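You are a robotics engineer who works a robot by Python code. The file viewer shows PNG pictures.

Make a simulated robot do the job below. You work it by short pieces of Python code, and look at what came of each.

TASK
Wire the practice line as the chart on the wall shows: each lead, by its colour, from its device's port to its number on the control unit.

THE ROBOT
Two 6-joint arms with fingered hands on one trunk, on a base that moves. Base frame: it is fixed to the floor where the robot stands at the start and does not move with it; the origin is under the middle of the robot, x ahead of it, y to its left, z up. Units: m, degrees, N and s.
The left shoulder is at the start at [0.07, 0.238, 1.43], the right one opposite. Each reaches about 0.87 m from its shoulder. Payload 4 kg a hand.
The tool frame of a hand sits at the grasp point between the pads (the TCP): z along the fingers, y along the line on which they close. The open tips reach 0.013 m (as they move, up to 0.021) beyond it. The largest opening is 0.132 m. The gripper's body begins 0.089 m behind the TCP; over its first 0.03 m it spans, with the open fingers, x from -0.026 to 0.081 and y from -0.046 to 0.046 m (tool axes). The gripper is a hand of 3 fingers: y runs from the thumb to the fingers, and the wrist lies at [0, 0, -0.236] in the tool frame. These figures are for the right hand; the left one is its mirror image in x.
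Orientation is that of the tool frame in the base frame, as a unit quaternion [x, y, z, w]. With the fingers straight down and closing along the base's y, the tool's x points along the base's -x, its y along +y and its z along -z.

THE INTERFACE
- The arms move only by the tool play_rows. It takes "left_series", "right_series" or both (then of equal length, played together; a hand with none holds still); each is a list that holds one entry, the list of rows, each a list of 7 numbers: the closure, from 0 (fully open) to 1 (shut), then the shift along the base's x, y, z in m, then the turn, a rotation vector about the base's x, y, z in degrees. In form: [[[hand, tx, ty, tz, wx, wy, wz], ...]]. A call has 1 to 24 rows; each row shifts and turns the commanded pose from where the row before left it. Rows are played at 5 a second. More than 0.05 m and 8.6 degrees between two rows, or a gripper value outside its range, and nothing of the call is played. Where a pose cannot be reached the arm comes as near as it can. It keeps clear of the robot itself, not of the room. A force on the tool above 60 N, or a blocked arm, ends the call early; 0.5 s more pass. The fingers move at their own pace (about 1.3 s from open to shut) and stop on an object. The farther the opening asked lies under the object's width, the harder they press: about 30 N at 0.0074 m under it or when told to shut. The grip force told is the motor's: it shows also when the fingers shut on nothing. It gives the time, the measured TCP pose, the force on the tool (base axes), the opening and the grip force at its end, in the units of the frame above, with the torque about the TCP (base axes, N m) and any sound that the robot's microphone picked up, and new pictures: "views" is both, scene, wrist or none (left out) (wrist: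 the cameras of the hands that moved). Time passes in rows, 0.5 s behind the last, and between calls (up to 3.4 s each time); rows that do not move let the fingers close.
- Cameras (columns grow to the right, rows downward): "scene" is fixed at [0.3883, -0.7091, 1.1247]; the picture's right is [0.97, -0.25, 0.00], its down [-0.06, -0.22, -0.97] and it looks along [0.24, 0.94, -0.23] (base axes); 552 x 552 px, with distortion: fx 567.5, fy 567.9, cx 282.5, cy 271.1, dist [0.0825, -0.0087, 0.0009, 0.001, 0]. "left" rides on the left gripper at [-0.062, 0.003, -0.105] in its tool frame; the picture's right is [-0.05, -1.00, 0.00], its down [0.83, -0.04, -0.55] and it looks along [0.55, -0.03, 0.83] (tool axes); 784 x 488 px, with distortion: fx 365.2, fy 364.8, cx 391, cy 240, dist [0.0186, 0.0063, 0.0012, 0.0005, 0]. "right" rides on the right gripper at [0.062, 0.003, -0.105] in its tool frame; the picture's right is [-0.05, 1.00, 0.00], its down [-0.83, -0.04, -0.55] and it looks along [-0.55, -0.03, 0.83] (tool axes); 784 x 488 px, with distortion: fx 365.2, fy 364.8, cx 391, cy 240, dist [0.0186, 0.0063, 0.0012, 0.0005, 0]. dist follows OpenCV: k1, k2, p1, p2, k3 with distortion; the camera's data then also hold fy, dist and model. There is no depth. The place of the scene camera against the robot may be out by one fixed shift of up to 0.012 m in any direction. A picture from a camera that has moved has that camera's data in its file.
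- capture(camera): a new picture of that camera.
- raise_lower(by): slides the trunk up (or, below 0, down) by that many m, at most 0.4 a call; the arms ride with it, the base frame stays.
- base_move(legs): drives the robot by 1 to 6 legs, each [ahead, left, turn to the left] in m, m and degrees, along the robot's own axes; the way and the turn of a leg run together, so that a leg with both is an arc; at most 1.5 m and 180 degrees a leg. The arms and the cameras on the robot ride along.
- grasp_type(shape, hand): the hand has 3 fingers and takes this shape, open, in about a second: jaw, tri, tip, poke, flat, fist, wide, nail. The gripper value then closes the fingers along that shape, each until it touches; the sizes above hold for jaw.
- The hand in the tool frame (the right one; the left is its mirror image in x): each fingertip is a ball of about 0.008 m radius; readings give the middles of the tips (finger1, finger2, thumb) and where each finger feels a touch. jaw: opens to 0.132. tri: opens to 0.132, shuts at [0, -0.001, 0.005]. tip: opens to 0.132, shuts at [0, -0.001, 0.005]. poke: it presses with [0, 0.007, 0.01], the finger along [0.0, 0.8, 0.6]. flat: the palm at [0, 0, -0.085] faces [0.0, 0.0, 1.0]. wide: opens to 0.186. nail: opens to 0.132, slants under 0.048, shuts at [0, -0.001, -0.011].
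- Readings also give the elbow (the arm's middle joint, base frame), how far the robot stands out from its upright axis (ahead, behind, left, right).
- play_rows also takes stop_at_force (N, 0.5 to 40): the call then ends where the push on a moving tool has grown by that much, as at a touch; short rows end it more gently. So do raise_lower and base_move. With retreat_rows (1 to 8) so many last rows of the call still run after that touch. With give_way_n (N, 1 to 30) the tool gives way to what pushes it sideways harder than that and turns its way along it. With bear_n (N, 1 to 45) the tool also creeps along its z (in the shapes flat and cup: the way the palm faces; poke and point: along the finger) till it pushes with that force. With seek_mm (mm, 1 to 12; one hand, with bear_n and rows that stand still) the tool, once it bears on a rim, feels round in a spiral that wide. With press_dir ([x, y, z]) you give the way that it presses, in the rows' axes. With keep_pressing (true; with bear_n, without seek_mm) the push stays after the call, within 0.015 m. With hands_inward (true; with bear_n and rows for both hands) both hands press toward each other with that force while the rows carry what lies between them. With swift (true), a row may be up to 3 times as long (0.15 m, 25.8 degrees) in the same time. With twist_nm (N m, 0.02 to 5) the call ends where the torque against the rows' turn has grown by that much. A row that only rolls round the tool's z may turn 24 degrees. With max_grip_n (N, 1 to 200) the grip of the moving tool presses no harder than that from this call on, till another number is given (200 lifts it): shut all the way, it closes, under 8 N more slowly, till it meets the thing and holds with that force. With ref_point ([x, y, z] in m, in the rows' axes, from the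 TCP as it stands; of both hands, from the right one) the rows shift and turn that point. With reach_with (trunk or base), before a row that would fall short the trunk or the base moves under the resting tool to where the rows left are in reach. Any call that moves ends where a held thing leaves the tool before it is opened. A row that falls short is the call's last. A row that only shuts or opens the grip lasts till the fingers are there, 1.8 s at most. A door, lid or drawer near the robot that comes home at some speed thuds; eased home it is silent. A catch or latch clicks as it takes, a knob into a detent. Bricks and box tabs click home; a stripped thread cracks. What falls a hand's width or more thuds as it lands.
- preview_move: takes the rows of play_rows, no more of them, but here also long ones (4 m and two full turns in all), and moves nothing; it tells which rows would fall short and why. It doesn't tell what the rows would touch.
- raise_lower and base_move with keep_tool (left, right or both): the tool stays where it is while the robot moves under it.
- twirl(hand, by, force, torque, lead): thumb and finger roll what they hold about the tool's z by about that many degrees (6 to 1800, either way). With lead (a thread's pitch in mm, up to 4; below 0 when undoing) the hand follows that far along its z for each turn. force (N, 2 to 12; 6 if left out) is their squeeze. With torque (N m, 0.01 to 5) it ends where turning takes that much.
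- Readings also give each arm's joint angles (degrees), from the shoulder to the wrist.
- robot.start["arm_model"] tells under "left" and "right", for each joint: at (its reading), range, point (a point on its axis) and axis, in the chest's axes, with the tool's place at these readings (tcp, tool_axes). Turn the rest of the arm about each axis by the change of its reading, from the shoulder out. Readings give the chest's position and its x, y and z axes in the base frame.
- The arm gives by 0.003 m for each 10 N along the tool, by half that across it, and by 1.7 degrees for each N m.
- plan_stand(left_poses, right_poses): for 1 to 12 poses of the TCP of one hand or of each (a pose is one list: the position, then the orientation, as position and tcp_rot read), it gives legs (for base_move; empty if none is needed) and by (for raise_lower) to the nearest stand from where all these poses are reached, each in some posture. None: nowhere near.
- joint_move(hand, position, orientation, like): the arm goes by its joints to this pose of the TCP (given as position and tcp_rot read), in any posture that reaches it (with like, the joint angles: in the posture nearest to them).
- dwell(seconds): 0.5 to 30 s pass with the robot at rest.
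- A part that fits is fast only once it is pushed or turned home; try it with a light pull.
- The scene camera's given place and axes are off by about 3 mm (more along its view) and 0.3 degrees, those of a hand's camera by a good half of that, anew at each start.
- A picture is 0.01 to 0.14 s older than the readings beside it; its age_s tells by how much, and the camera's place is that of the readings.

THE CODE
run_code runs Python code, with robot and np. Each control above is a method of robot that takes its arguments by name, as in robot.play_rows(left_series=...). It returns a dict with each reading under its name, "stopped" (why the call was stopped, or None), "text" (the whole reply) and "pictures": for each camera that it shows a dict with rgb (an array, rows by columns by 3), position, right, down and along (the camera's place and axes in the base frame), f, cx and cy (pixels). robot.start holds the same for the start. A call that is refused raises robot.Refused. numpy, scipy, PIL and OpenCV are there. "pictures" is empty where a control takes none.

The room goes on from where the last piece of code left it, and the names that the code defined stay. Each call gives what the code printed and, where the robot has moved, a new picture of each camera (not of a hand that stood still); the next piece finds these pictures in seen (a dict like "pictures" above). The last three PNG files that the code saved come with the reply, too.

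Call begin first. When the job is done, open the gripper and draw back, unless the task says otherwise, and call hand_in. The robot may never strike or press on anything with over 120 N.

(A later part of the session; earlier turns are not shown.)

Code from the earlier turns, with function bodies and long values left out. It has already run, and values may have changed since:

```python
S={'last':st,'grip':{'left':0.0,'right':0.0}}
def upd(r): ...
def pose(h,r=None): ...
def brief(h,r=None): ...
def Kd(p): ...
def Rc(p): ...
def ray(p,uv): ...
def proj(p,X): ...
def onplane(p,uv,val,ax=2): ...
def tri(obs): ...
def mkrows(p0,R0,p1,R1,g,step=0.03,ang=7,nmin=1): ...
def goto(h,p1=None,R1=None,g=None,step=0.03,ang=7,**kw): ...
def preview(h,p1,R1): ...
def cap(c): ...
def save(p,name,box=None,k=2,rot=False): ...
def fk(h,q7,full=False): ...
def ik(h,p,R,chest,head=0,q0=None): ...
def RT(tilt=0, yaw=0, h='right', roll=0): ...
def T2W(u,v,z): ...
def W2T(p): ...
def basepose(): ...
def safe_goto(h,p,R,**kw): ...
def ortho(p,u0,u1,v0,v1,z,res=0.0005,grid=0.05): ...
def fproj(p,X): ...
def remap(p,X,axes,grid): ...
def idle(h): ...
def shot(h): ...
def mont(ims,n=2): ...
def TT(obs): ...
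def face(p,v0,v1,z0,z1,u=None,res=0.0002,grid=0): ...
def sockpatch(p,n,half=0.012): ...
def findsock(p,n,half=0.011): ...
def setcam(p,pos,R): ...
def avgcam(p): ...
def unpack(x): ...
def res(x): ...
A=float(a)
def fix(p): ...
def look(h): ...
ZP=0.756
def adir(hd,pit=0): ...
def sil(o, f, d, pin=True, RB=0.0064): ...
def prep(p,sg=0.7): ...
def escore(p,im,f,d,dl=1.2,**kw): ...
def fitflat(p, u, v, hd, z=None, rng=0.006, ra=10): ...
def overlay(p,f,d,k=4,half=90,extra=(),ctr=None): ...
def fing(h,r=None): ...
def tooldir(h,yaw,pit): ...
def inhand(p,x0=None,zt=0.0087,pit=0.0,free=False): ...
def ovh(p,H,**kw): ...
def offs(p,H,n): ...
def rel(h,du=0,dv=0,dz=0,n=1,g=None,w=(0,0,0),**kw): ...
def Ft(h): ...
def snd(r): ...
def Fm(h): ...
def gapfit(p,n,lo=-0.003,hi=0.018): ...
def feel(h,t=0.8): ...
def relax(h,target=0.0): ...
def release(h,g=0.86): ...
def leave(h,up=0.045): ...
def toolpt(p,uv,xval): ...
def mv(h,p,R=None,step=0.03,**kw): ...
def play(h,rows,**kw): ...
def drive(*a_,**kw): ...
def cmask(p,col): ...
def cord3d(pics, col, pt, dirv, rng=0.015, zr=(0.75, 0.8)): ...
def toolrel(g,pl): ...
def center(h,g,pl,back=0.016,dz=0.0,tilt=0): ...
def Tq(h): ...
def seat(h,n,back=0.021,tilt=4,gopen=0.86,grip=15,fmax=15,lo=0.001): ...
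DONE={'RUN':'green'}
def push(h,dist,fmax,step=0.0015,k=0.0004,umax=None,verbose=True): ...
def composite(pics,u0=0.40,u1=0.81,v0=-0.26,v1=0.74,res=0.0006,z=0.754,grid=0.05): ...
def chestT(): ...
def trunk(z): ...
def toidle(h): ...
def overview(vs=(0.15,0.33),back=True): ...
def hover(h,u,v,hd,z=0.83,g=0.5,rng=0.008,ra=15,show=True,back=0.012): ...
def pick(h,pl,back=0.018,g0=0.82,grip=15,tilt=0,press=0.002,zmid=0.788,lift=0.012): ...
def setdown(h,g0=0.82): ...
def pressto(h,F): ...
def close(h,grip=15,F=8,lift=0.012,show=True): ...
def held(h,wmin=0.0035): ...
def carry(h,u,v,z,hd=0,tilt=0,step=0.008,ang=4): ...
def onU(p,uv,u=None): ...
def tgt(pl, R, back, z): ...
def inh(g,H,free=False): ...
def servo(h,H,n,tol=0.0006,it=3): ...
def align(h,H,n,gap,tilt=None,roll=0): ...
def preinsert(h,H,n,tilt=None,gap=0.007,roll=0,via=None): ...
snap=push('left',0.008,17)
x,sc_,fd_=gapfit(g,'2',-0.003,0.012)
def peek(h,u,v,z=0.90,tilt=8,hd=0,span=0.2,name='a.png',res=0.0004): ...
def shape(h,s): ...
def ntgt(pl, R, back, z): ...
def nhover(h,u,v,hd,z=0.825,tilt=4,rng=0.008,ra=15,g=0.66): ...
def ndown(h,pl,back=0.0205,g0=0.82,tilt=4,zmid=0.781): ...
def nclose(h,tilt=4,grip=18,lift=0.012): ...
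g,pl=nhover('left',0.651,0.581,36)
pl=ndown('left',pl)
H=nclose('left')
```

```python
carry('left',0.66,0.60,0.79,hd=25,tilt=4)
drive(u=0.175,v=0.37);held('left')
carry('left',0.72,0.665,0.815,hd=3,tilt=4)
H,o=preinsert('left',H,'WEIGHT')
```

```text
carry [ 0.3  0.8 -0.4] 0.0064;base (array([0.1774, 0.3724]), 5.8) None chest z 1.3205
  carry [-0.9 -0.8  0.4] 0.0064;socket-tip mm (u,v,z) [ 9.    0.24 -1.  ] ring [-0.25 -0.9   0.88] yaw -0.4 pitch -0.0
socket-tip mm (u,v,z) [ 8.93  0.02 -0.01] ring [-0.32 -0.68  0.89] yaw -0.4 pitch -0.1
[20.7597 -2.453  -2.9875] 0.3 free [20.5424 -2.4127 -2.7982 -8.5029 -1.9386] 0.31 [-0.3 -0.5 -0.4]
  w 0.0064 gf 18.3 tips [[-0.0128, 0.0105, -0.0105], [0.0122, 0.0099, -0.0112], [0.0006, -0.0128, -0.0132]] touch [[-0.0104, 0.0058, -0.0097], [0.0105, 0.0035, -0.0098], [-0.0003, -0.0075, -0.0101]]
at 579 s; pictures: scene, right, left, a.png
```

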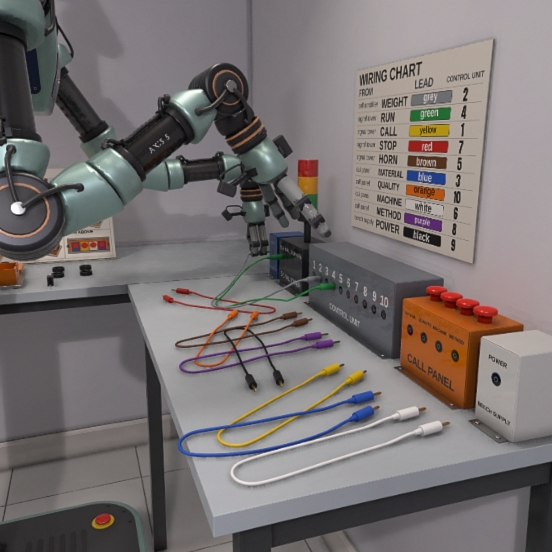

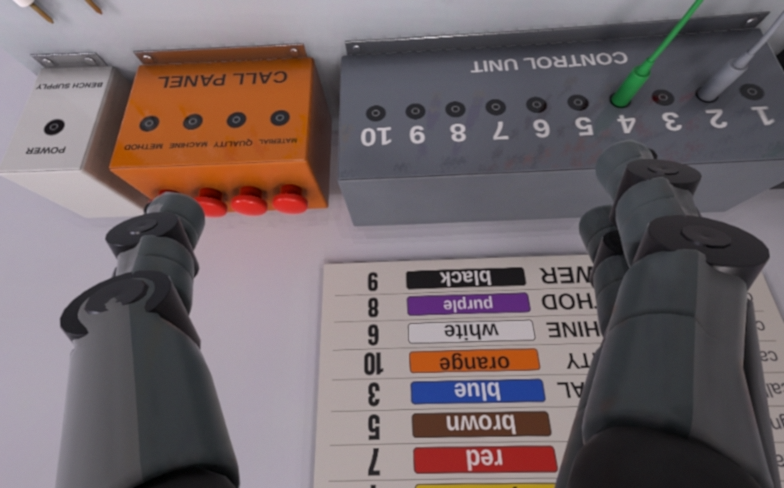

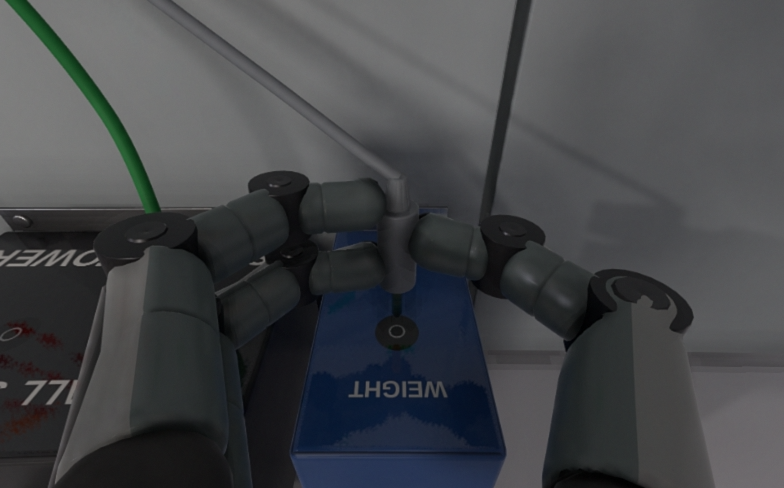

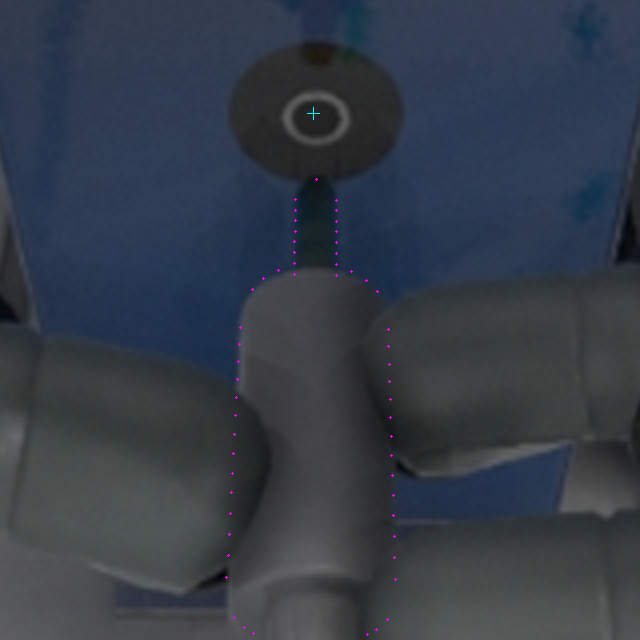

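```python
def insert(h,n,o,col,gopen=0.84,dz=0.0,fmax=17):
    rel(h,du=o[0]-0.0025,dz=dz,n=3,stop_at_force=4)
    u0=W2T(pose(h)[0])[0]
    snap=push(h,0.009,6)
    adv=W2T(pose(h)[0])[0]-u0
    if adv<0.005: print('advance only',adv);fing(h);g=look(h);save(g,'a.png',box=(280,170,520,400),k=3,rot=True);return False
    snap=push(h,0.024,fmax)
    if not snap:
        fing(h);g=look(h);x,sc_,fd_=gapfit(g,n,-0.002,0.02);print('NO SNAP',x,sc_);save(overlay(g,*fd_,k=3),'a.png',k=1);return False
    release(h,gopen);upd(robot.dwell(seconds=0.5))
    g=look(h);x,sc_,fd_=gapfit(g,n,-0.003,0.012);print('final gap',x,round(sc_,2));save(overlay(g,*fd_,k=2),'a.png',k=1)
    DONE[n]=col;return True
ok=insert('left','WEIGHT',o,'grey')
if ok:
    leave('left');mv('left',T2W(0.68,0.64,0.90),RT(15,A,'left'));toidle('left')
    shape('left','jaw');OV=overview();save(composite(OV),'b.png',k=1)
```

```text
755.9:-0.0,-0.4,-0.5 | 757.9:0.1,0.1,0.1 | 759.8:-0.2,-0.0,-0.3 | 761.0:0.0,-0.4,0.5 | 762.7:-1.2,-0.2,0.4 | 763.5:-2.2,0.0,0.6 T [-0.02 -0.04 -0.01]
HEARD snap
   764.2:-3.9,-0.4,0.5 | 766.6:-3.6,-0.4,0.2 | 767.5:-4.5,-0.1,0.6 | 768.5:-4.6,-0.6,1.0 | 769.9:-5.3,-0.1,0.5 | 770.3:-7.2,-0.0,1.3 | 771.8:-7.2,0.2,0.5 | 772.2:-10.1,0.8,2.2 | 771.8:-10.9,-0.4,1.8 | 772.2:-10.1,0.2,0.6 | 773.4:-11.8,0.1,0.0 | 775.5:-9.7,-0.4,-0.5 | 776.5:-9.7,-0.4,0.3 | 776.7:-11.2,-0.4,1.1 T [ 0.03 -0.1   0.06]
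final gap [ 0.7698 -1.0023  0.0648] 0.39
base (array([0.0782, 0.1461]), 5.8) None chest z 1.4307
base (array([0.0842, 0.3309]), 6.0) None chest z 1.4294
at 621 s; pictures: scene, right, left, a.png, b.png
```

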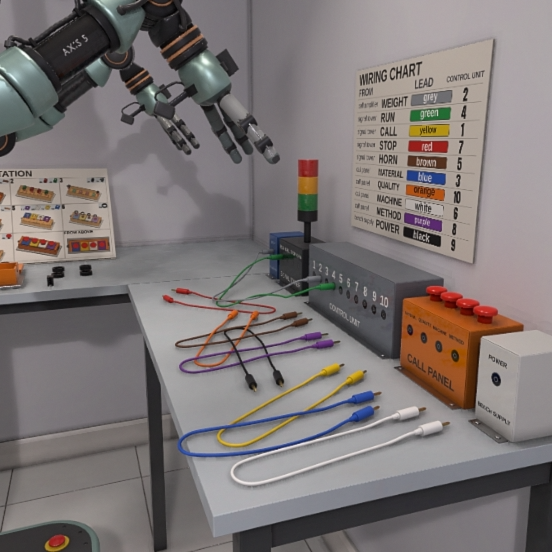

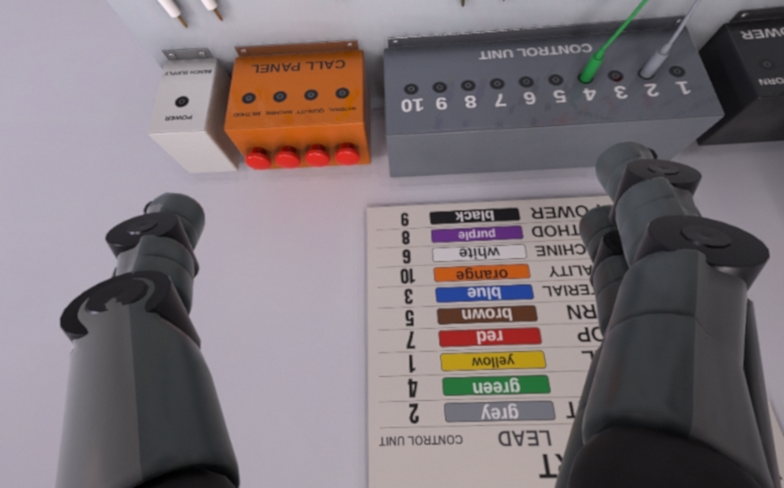

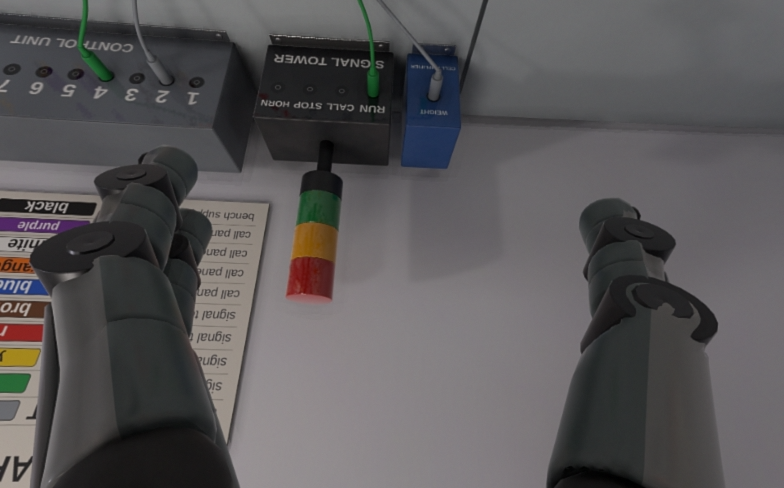

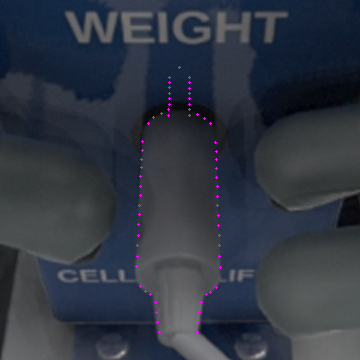

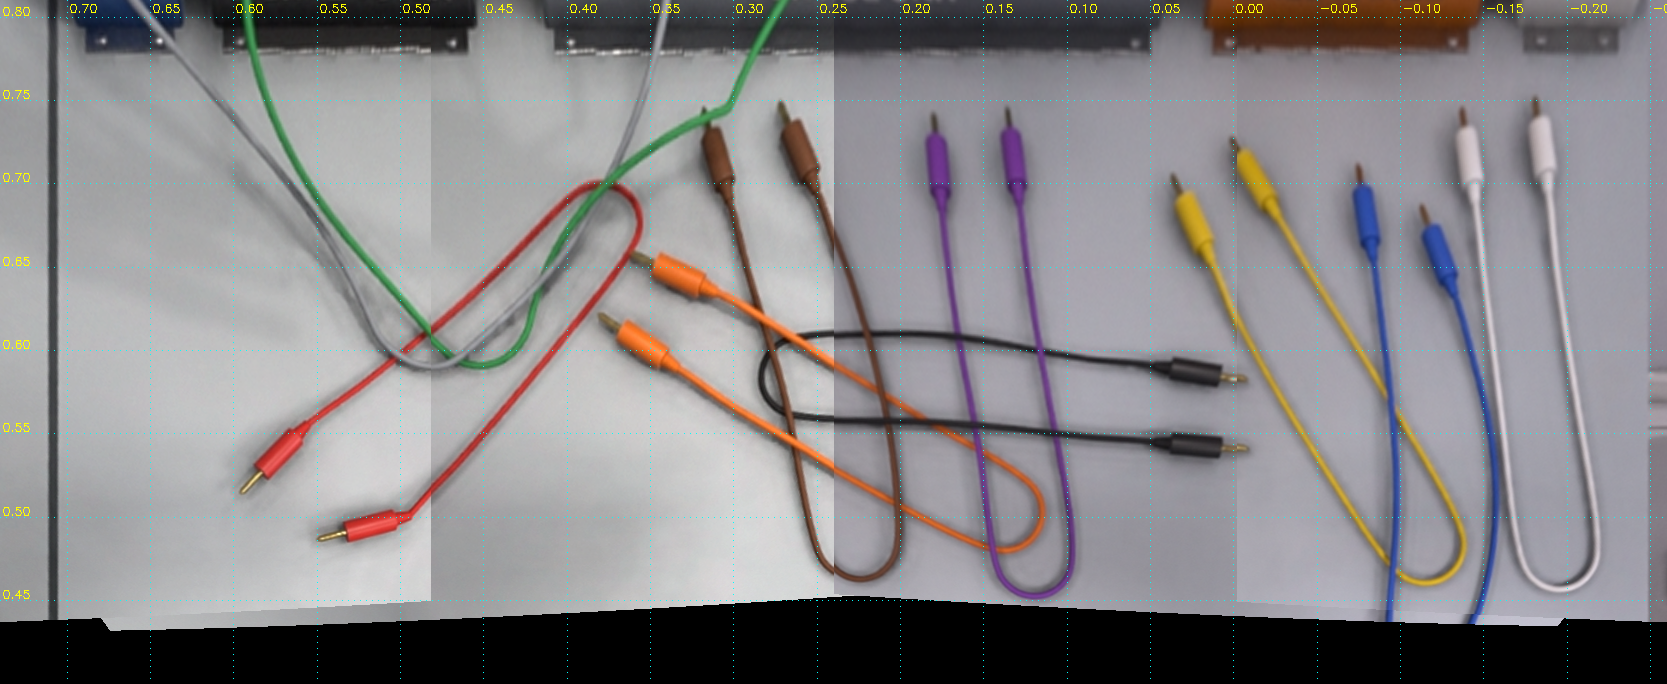

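```python
drive(u=0.10,v=-0.15);trunk(1.29)
g,pl=nhover('left',0.682,0.026,24)
assert pl[3]>0.27
pl=ndown('left',pl);HL=nclose('left')
```

```text
base (array([ 0.0964, -0.1533]), 5.7) None chest z 1.4297
plug [ 0.676   0.0251 24.157   0.534 ]
mid front 17.8 lat@tcp 0.5 z 17.6 yaw 0.2 0.53
touch stop stopped in row 11 
down z 0.7510 front 19.1 lat@tcp -0.4 z -3.7 yaw -0.2 [0.3 0.2 1.2] 0.52
press 3.5 [-0.7 -0.5 -0.2] zt -0.0063 gf 18.2
  w 0.0043 gf 17.8 tips [[-0.0116, 0.0091, -0.0106], [0.0121, 0.0086, -0.0108], [0.0002, -0.013, -0.0117]] touch [[-0.0095, 0.004, -0.0077], [0.0114, 0.0024, -0.0053], [0.0026, -0.0068, -0.0073]]
inhand [18.6235 -2.6105 -1.5466] 0.41 free [22.8982 -3.0198 -1.2228 -3.1118 -1.3333] 0.43
at 644 s; pictures: scene, right, left, a.png
```

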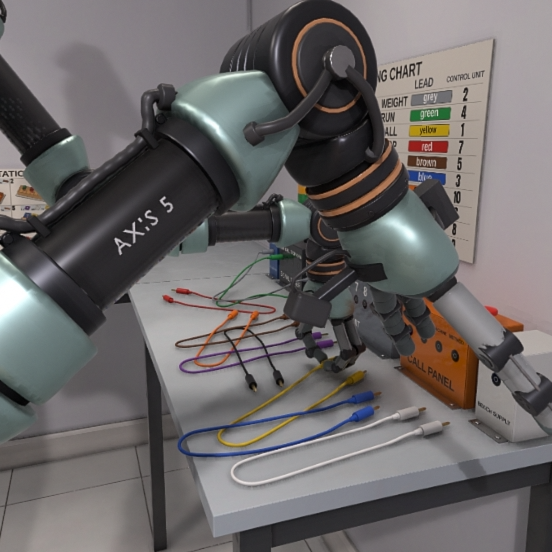

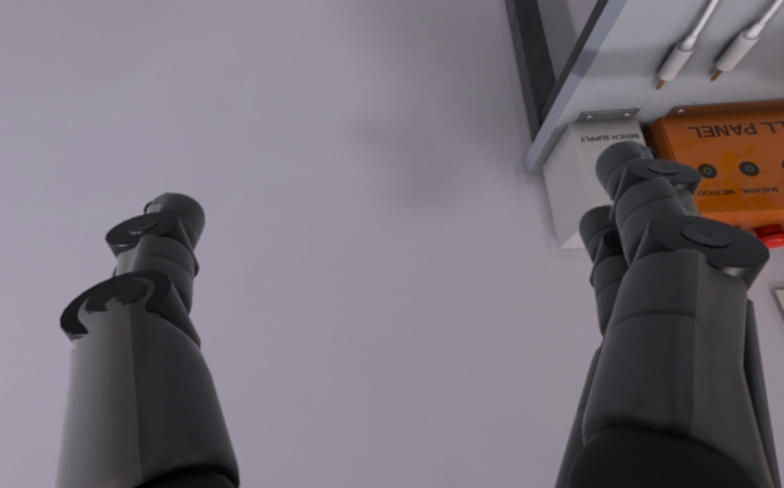

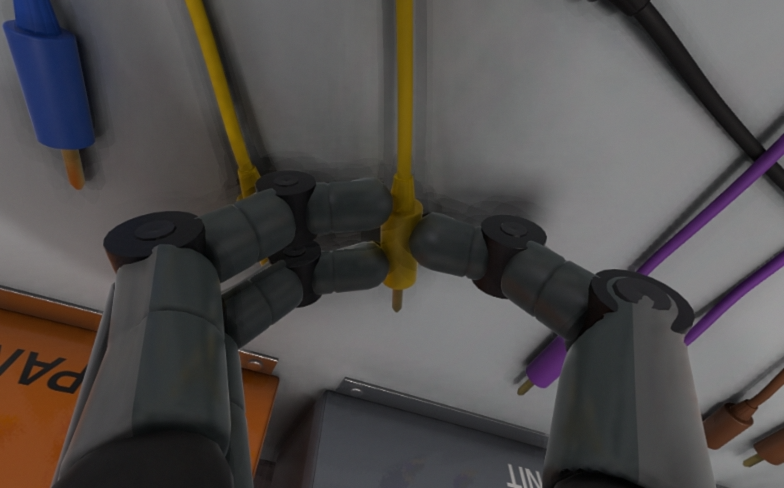

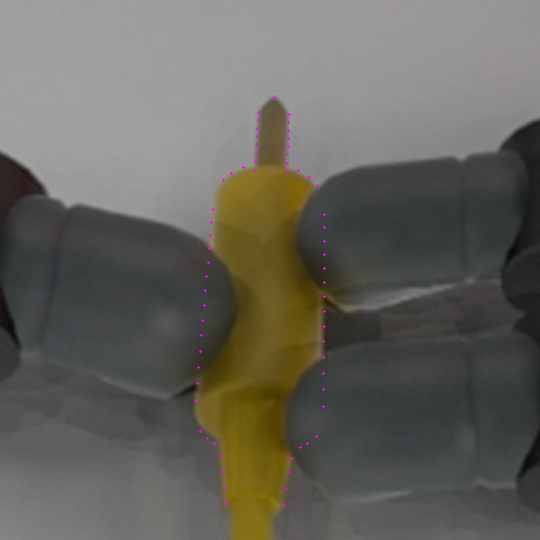

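```python
HL['zt']=-0.0063;HL['x'][0]=21
carry('left',0.665,0.03,0.83,hd=24,tilt=6)
carry('left',0.65,0.07,0.92,hd=24,tilt=18)
r=upd(robot.raise_lower(by=0.03));held('left')
drive(u=0.11,v=0.02);held('left');print(Ft('left'))
drive(u=0.15,v=0.18);held('left');print(Ft('left'))
shape('right','nail')
g=peek('right',0.55,-0.05,0.89,tilt=8)
```

```text
carry [ 0.6 -0.4  0.5] 0.0043;Traceback (most recent call last):
  File "code79", line 4, in <module>
    carry('left',0.65,0.07,0.92,hd=24,tilt=18)
    ~~~~~^^^^^^^^^^^^^^^^^^^^^^^^^^^^^^^^^^^^^
  File "code66", line 6, in carry
    mv(h,T2W(u,v,z),RT(tilt,A+hd,h),step=step,ang=ang,stop_at_force=3) if False else mv(h,T2W(u,v,z),RT(tilt,A+hd,h),step=step,ang=ang)
                                                                                     ~~^^^^^^^^^^^^^^^^^^^^^^^^^^^^^^^^^^^^^^^^^^^^^^^^
  File "code35", line 6, in mv
    if not t.startswith('every row'): raise RuntimeError(t[:500])
                                      ^^^^^^^^^^^^^^^^^^^^^^^^^^^
RuntimeError: left hand would fall short: row 2 (row 2: the arm would meet the robot's body; short by 0.026 m and 3.0 degrees; the last pose is in reach with the trunk moved by -0.05 m; with reach_with the robot looks for a place from which the rows are in reach)
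left fingertips at the last pose, as now bent (base frame): [[0.632, 0.119, 0.926], [0.652, 0.13, 0.934], [0.631, 0.144, 0.931]]
at 646 s; pictures: scene, left
```

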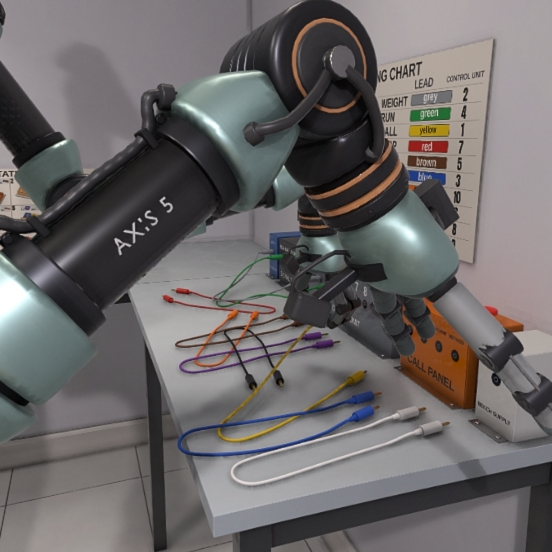

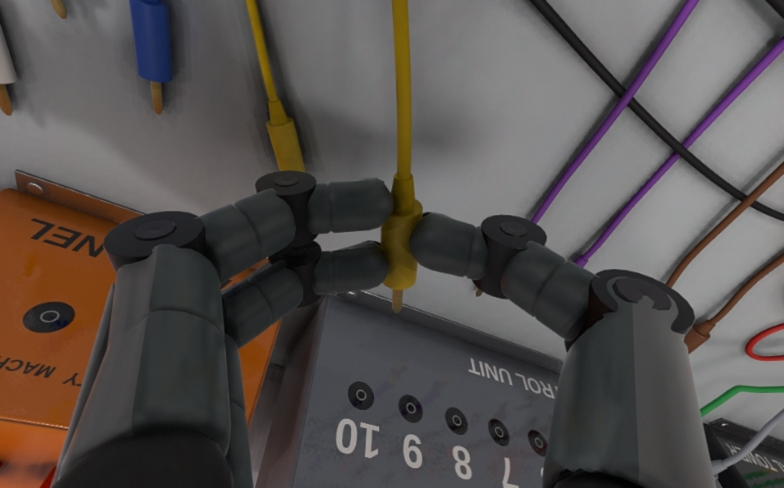

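```python
carry('left',0.655,0.10,0.91,hd=15,tilt=12)
r=upd(robot.raise_lower(by=0.03));held('left')
drive(u=0.11,v=0.0);held('left');print(Ft('left'))
drive(u=0.15,v=0.15);held('left');print(Ft('left'))
shape('right','nail')
g=peek('right',0.55,-0.08,0.89,tilt=8)
```

```text
carry [-0.1 -0.1 -0.2] 0.0043;base (array([0.1098, 0.0056]), 5.8) None chest z 1.3216
[-0.   0.6 -0.4]
base (array([0.1477, 0.148 ]), 5.6) None chest z 1.3215
[-0.6  0.7  0.2]
at 658 s; pictures: scene, right, left, a.png
```

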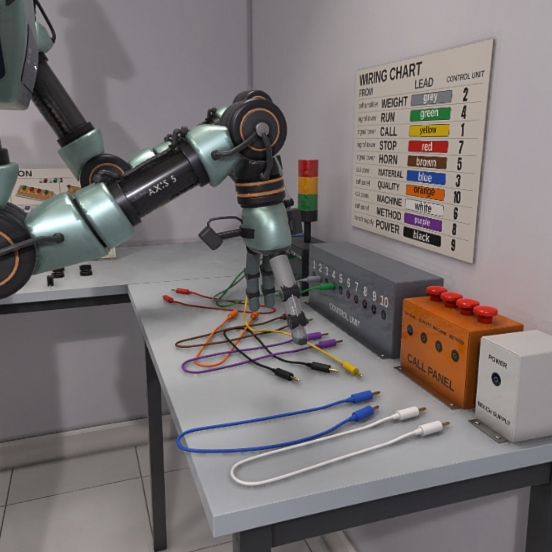

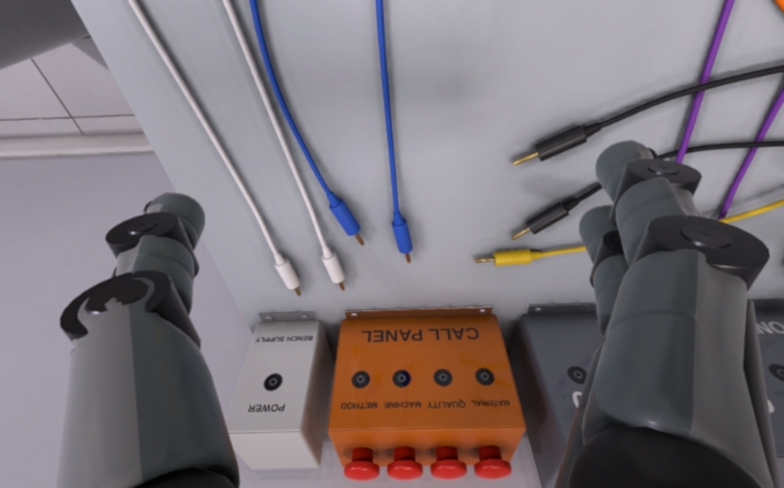

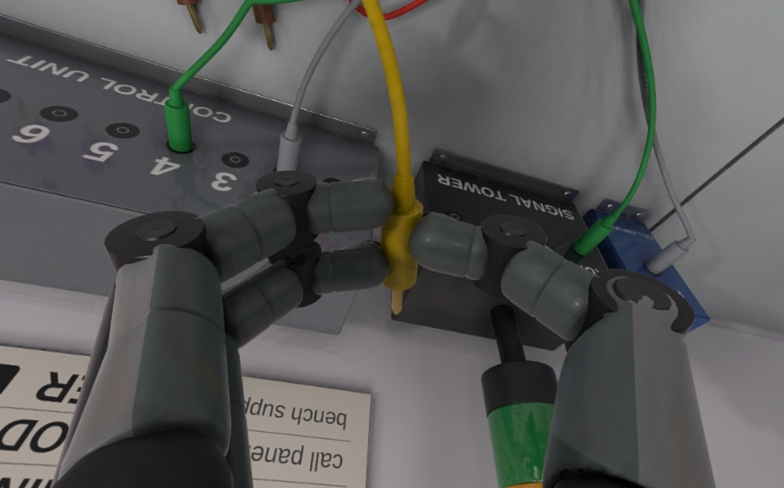

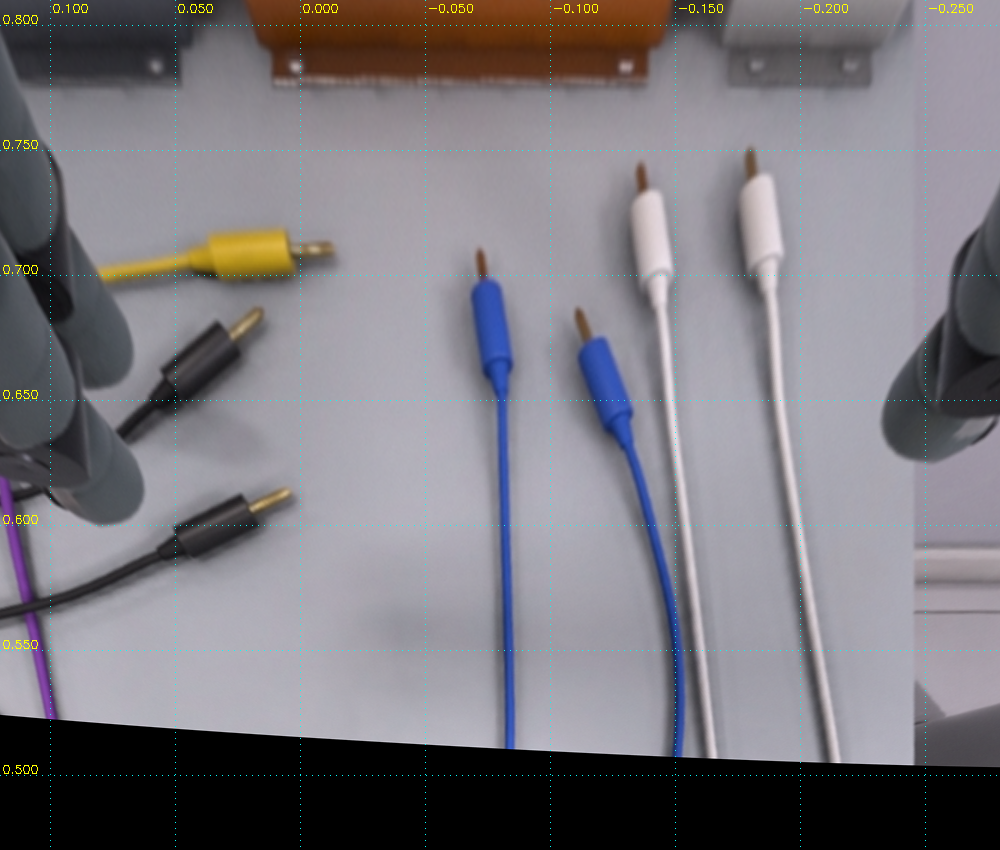

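```python
drive(u=0.15,v=0.235);held('left');print(Ft('left'))
g=peek('right',0.56,0.04,0.89,tilt=8,span=0.18)
```

```text
base (array([0.1518, 0.2378]), 5.8) None chest z 1.321
[ 0.   0.2 -0.2]
Traceback (most recent call last):
  File "code81", line 3, in <module>
    g=peek('right',0.56,0.04,0.89,tilt=8,span=0.18)
  File "code74", line 7, in peek
    mv(h,T2W(u,v,z),RT(tilt,A+hd,h),g=0.0);upd(robot.dwell(seconds=1));g=look(h)
    ~~^^^^^^^^^^^^^^^^^^^^^^^^^^^^^^^^^^^^
  File "code35", line 6, in mv
    if not t.startswith('every row'): raise RuntimeError(t[:500])
                                      ^^^^^^^^^^^^^^^^^^^^^^^^^^^
RuntimeError: right hand would fall short: row 1 (row 1: the arm would meet the robot's body; short by 0.012 m and 0.0 degrees; the last pose is in reach with the trunk moved by 0.1 m; with reach_with the robot looks for a place from which the rows are in reach)
right fingertips at the last pose, as now bent (base frame): [[0.534, 0.168, 0.883], [0.558, 0.17, 0.886], [0.56, 0.021, 0.886]]
at 660 s; pictures: scene, right, left
```

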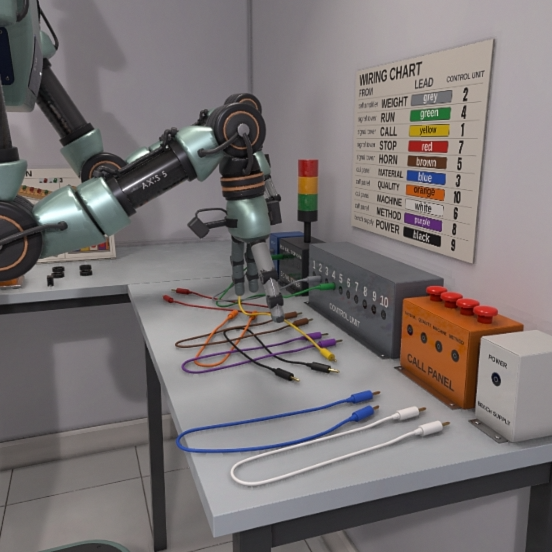

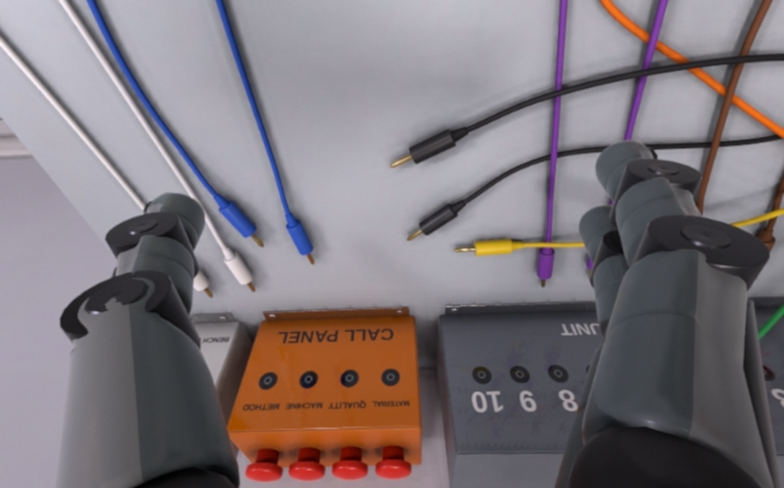

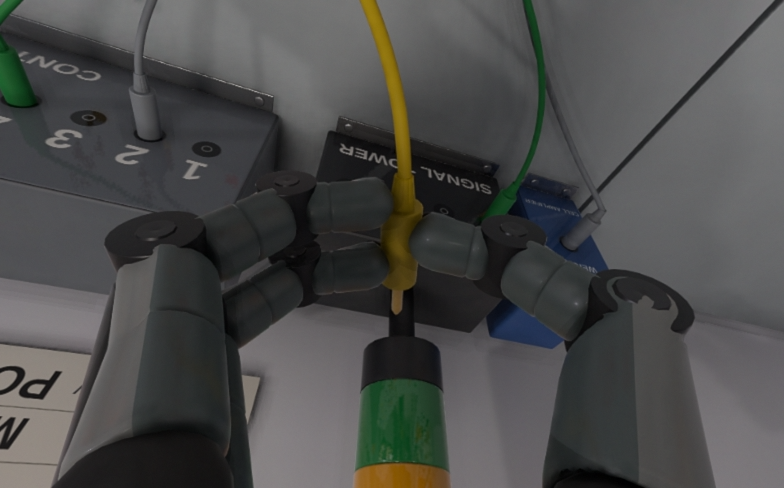

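```python
g=look('right');c=W2T(onplane(g,(494,248),ZP));t=W2T(onplane(g,(456,251),ZP));hd=np.degrees(np.arctan2(t[1]-c[1],t[0]-c[0]));print(c,hd)
carry('left',0.71,0.487,0.93,hd=0,tilt=8)
drive(u=0.155,v=0.295,keep_tool='left');held('left');print(W2T(pose('left')[0]))
mv('right',T2W(0.68,0.06,0.87),RT(4,A-45),g=0.66)
g,pl=nhover('right',c[0],c[1],hd)
```

```text
[0.6978 0.0875 0.756 ] -86.57637718079071
  carry [ 1.3 -0.2  0.2] 0.0043;base (array([0.1587, 0.2928]), 5.6) None chest z 1.3207
[0.7099 0.4882 0.9284]
plug [  0.698    0.0893 -87.3007   0.524 ]
at 670 s; pictures: scene, right, left, a.png
```

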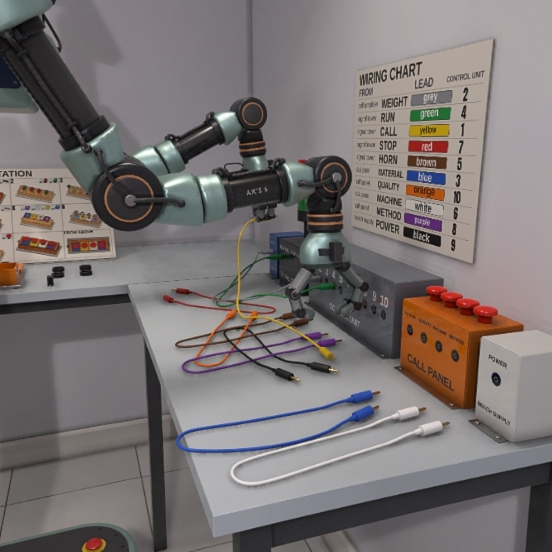

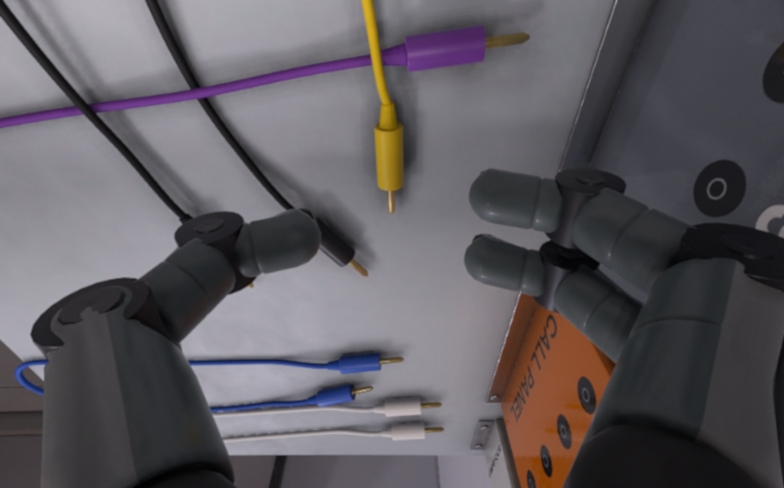

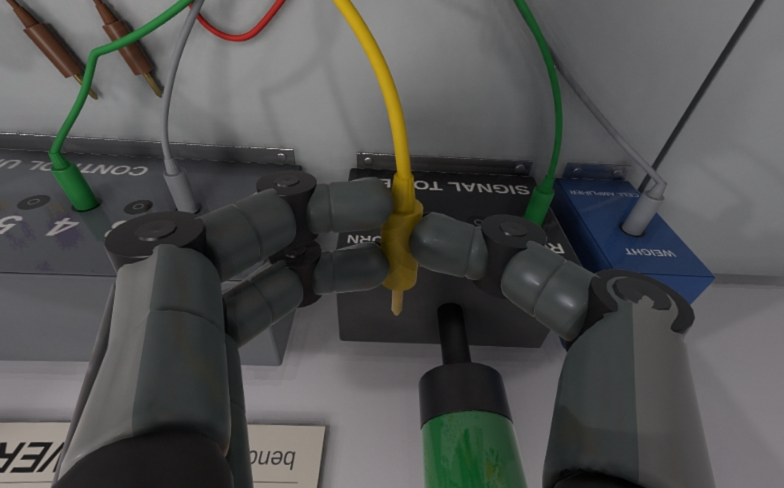

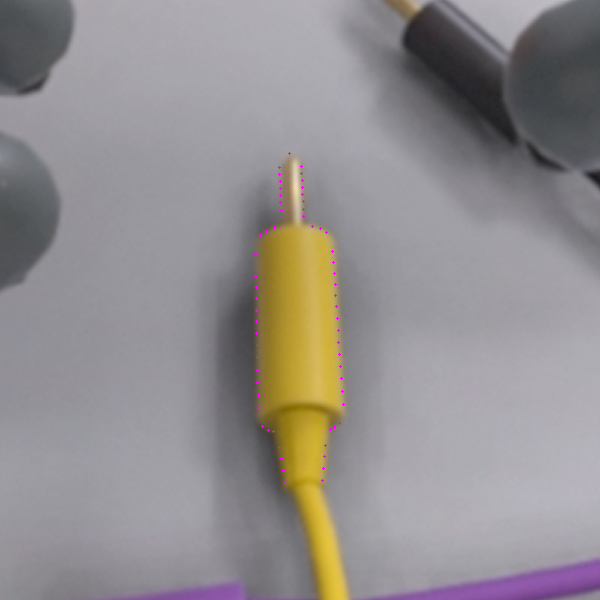

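```python
pl=ndown('right',pl);HR=nclose('right')
```

```text
mid front 17.7 lat@tcp 1.5 z 16.0 yaw -0.1 0.52
touch stop stopped in row 13 
down z 0.7473 front 17.6 lat@tcp -1.2 z -7.5 yaw 0.3 [ 0.2 -0.6  3. ] 0.48
press 3.4 [0.  0.5 0.5] zt -0.0082 gf 12.4
  w 0.0073 gf 12.4 tips [[0.0114, 0.0098, -0.0119], [-0.0117, 0.0097, -0.0113], [-0.0007, -0.0125, -0.0133]] touch [[0.0102, 0.0059, -0.012], [-0.0108, 0.0051, -0.012], [-0.0009, -0.0059, -0.0121]]
inhand [22.8484 -1.8256 -5.4662] 0.41 free [26.8504 -2.1786 -5.1132 -4.3166 -3.7215] 0.44
at 689 s; pictures: scene, right, a.png
```

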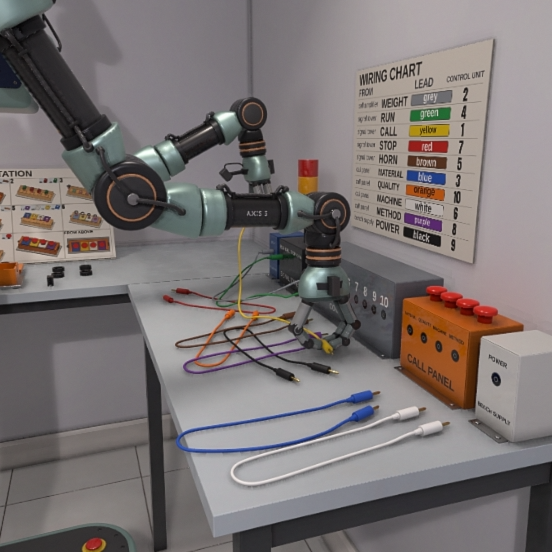

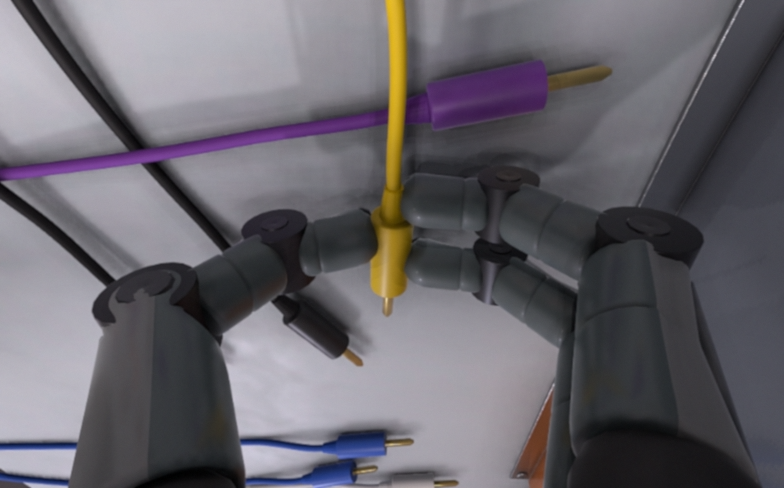

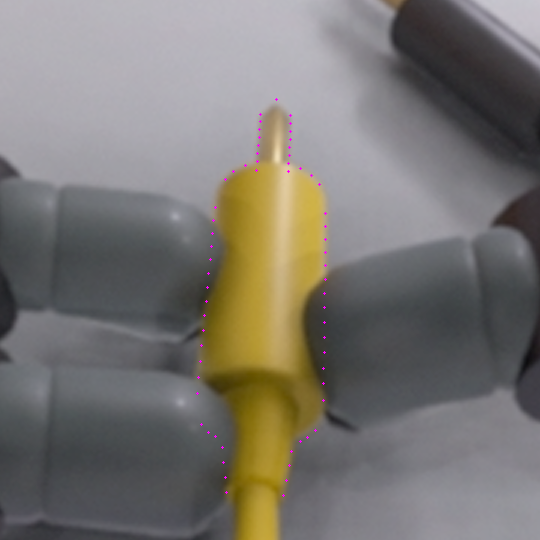

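```python
HR['zt']=-0.0113;HR['x'][0]=20.3
carry('right',0.70,0.095,0.83,hd=-80,tilt=4)
carry('right',0.70,0.10,0.90,hd=-25,tilt=4)
drive(u=0.175,v=0.35);held('left');held('right')
print(W2T(pose('left')[0]),W2T(pose('right')[0]),Ft('left'),Ft('right'))
carry('left',0.725,0.555,0.85,hd=0,tilt=4)
HL,o=preinsert('left',HL,'CALL',roll=4,via=(-0.008,0,0.012))
```

```text
carry [ 0.7 -0.2  0.1] 0.0073;  carry [ 0.  -0.8 -0.1] 0.0073;base (array([0.1689, 0.3482]), 5.7) None chest z 1.3206
[0.728  0.5446 0.9299] [0.7149 0.1572 0.9003] [0.7 0.1 0.5] [ 0.4 -1.3 -0.5]
  carry [ 0.4 -0.3 -0.8] 0.0043;socket-tip mm (u,v,z) [ 7.61 -1.3   0.88] ring [ 0.28 -0.1   0.87] yaw 0.0 pitch -0.0
socket-tip mm (u,v,z) [8.49 0.28 0.07] ring [ 0.56 -0.3   0.89] yaw 0.1 pitch -0.0
[21.7959 -2.9726 -1.4252] 0.4 free [22.0156 -2.979  -1.0892 -4.9545 -0.3145] 0.43 [ 0.1 -0.1  0. ]
  w 0.0043 gf 18.1 tips [[-0.012, 0.0086, -0.0112], [0.0121, 0.0086, -0.0108], [0.0002, -0.013, -0.0117]] touch [[-0.0094, 0.0041, -0.0072], [0.0088, 0.0035, -0.0059], [0.0027, -0.0067, -0.0067]]
at 707 s; pictures: scene, right, left, a.png
```

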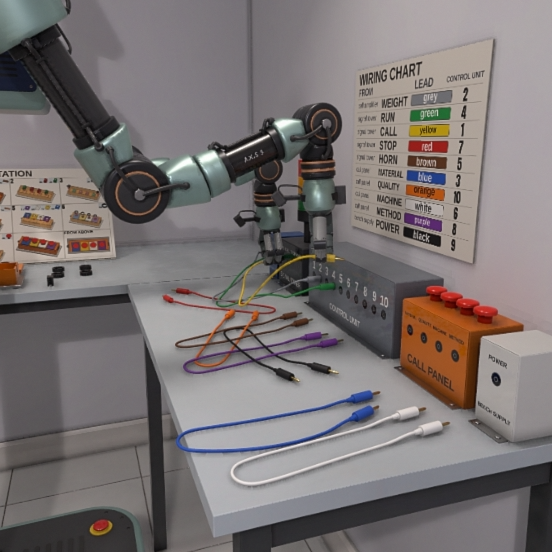

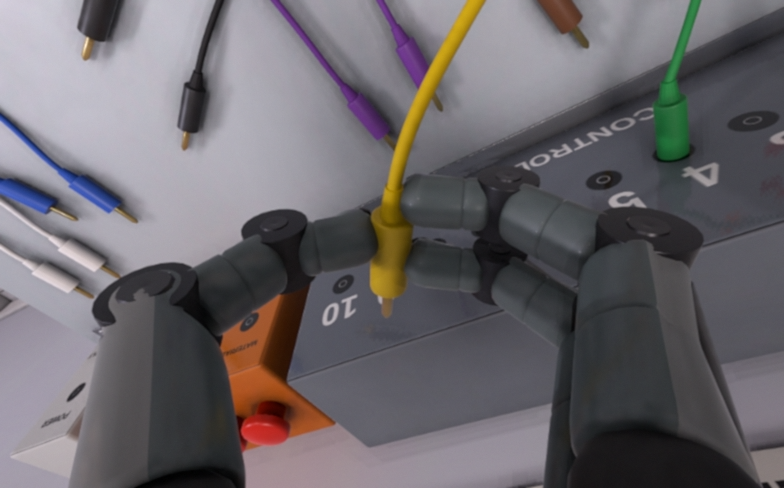

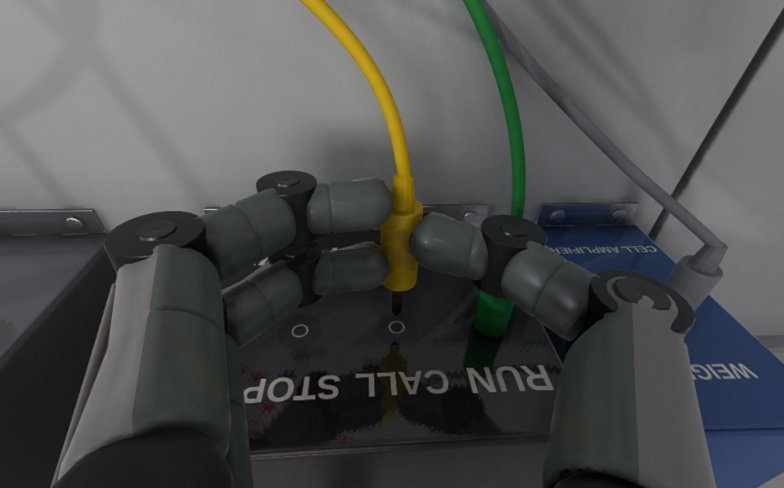

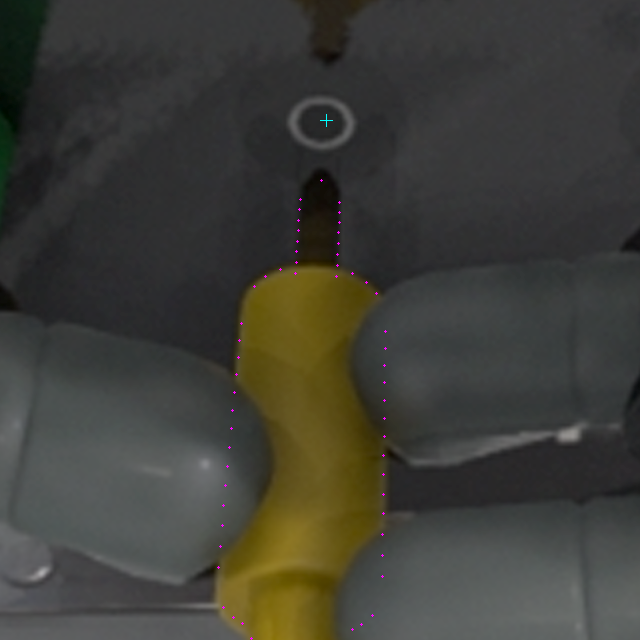

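```python
HL['pit']=-0.5;HL['zt']=-0.0052;HL['x'][0]=21.8
HL,o=preinsert('left',HL,'CALL',roll=4,tilt=2,gap=0.006)
```

```text
socket-tip mm (u,v,z) [4.59 0.87 0.92] ring [ 0.39 -0.43  0.81] yaw -0.5 pitch 1.5
socket-tip mm (u,v,z) [ 4.85 -0.5  -1.05] ring [-0.34 -0.59  0.81] yaw -0.5 pitch 1.5
socket-tip mm (u,v,z) [3.7  0.03 0.31] ring [-0.33 -0.13  0.81] yaw -0.5 pitch 1.5
[21.9438 -2.9661 -1.1622] 0.43 free [22.1846 -2.9817 -1.1322 -4.4958  0.5566] 0.44 [-0.1  0.2  0.3]
  w 0.0043 gf 17.8 tips [[-0.012, 0.0086, -0.0112], [0.0121, 0.0086, -0.0108], [0.0002, -0.013, -0.0117]] touch [[-0.0086, 0.004, -0.0074], [0.0089, 0.0033, -0.0059], [0.0033, -0.0071, -0.0073]]
at 710 s; pictures: scene, left, a.png
```

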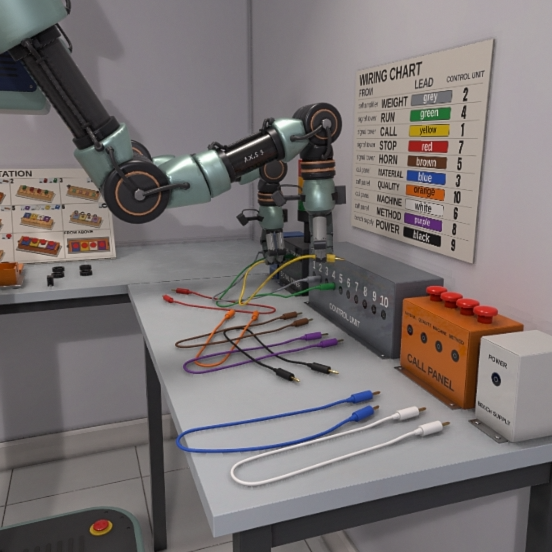

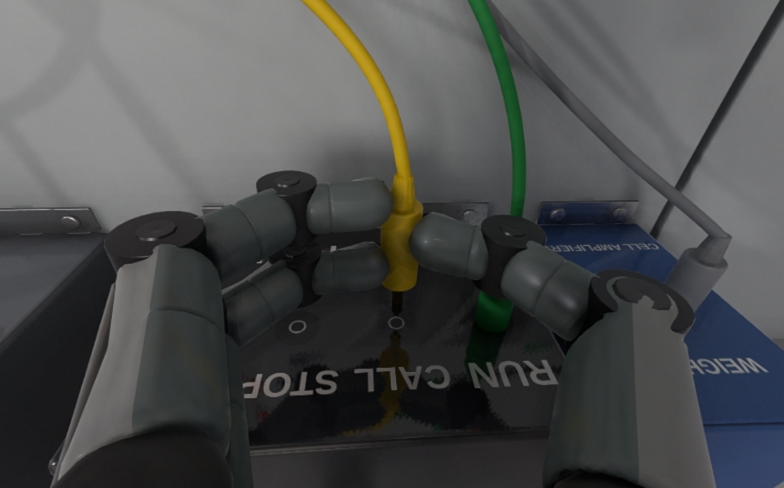

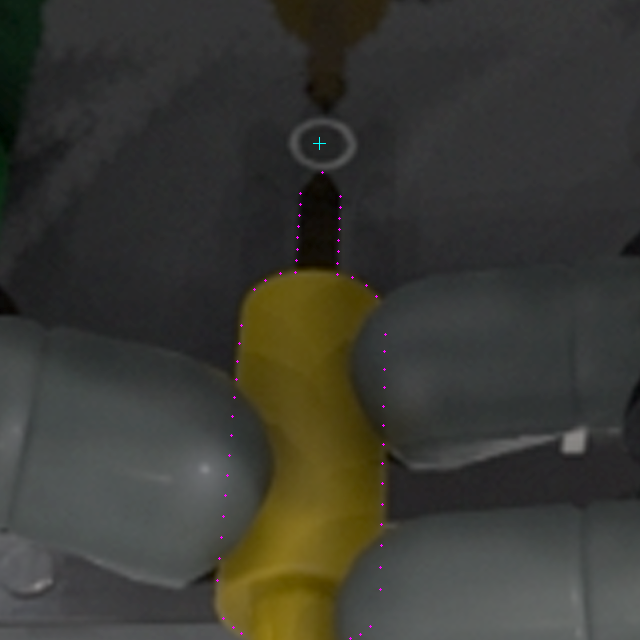

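```python
def push(h,dist,fmax,step=0.0015,k=0.0004,umax=None,verbose=True):
    snap=False;f=np.zeros(3);done=0;log=[];after=0
    for i in range(int(np.ceil(dist/step))+8):
        side=np.hypot(f[1],f[2]);du=step if side<1.5 else 0.0003
        d=T2W(du,np.clip(k*f[1],-0.001,0.001) if abs(f[1])>0.4 else 0,np.clip(k*f[2],-0.001,0.001) if abs(f[2])>0.4 else 0)
        g_=S['grip'][h]
        r=play(h,[[g_,*map(float,d),0,0,0]]+[[g_,0,0,0,0,0,0]]*3);done+=du
        f=Fm(h);u=W2T(pose(h)[0])[0];log.append('%.1f:%.0f,%.0f,%.0f'%(u*1e3,*f))
        if snap: after+=1
        snap|=(r.get('heard')=='snap')
        if np.abs(Tq(h)).max()>0.42: log.append('TORQUE');break
        if f[0]<-fmax or done>=dist or (umax and u>umax) or (snap and (f[0]<-11 or after>=3)):break
    if verbose: print('  ',' '.join(log),'T',Tq(h))
    return snap
ok=insert('left','CALL',o,'yellow',gopen=0.85)
```

```text
753.6:-0,-0,-0 756.3:0,-0,-0 756.0:0,-0,-0 759.3:-0,0,-0 759.8:-1,-0,1 761.9:-1,0,1 T [ 0.01 -0.06  0.08]
HEARD snap
   762.7:-3,0,1 762.7:-3,0,0 764.4:-4,0,0 765.5:-3,1,-1 768.0:-4,-0,1 768.7:-5,0,0 769.2:-7,-0,-0 769.9:-8,-0,2 769.9:-8,0,1 771.7:-10,0,-0 772.2:-11,-0,1 774.1:-10,0,-0 774.9:-10,1,-0 775.3:-11,-0,-0 T [ 0.02 -0.03  0.02]
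final gap [-0.2892 -0.1273  0.7761] 0.58
at 734 s; pictures: scene, left, a.png
```

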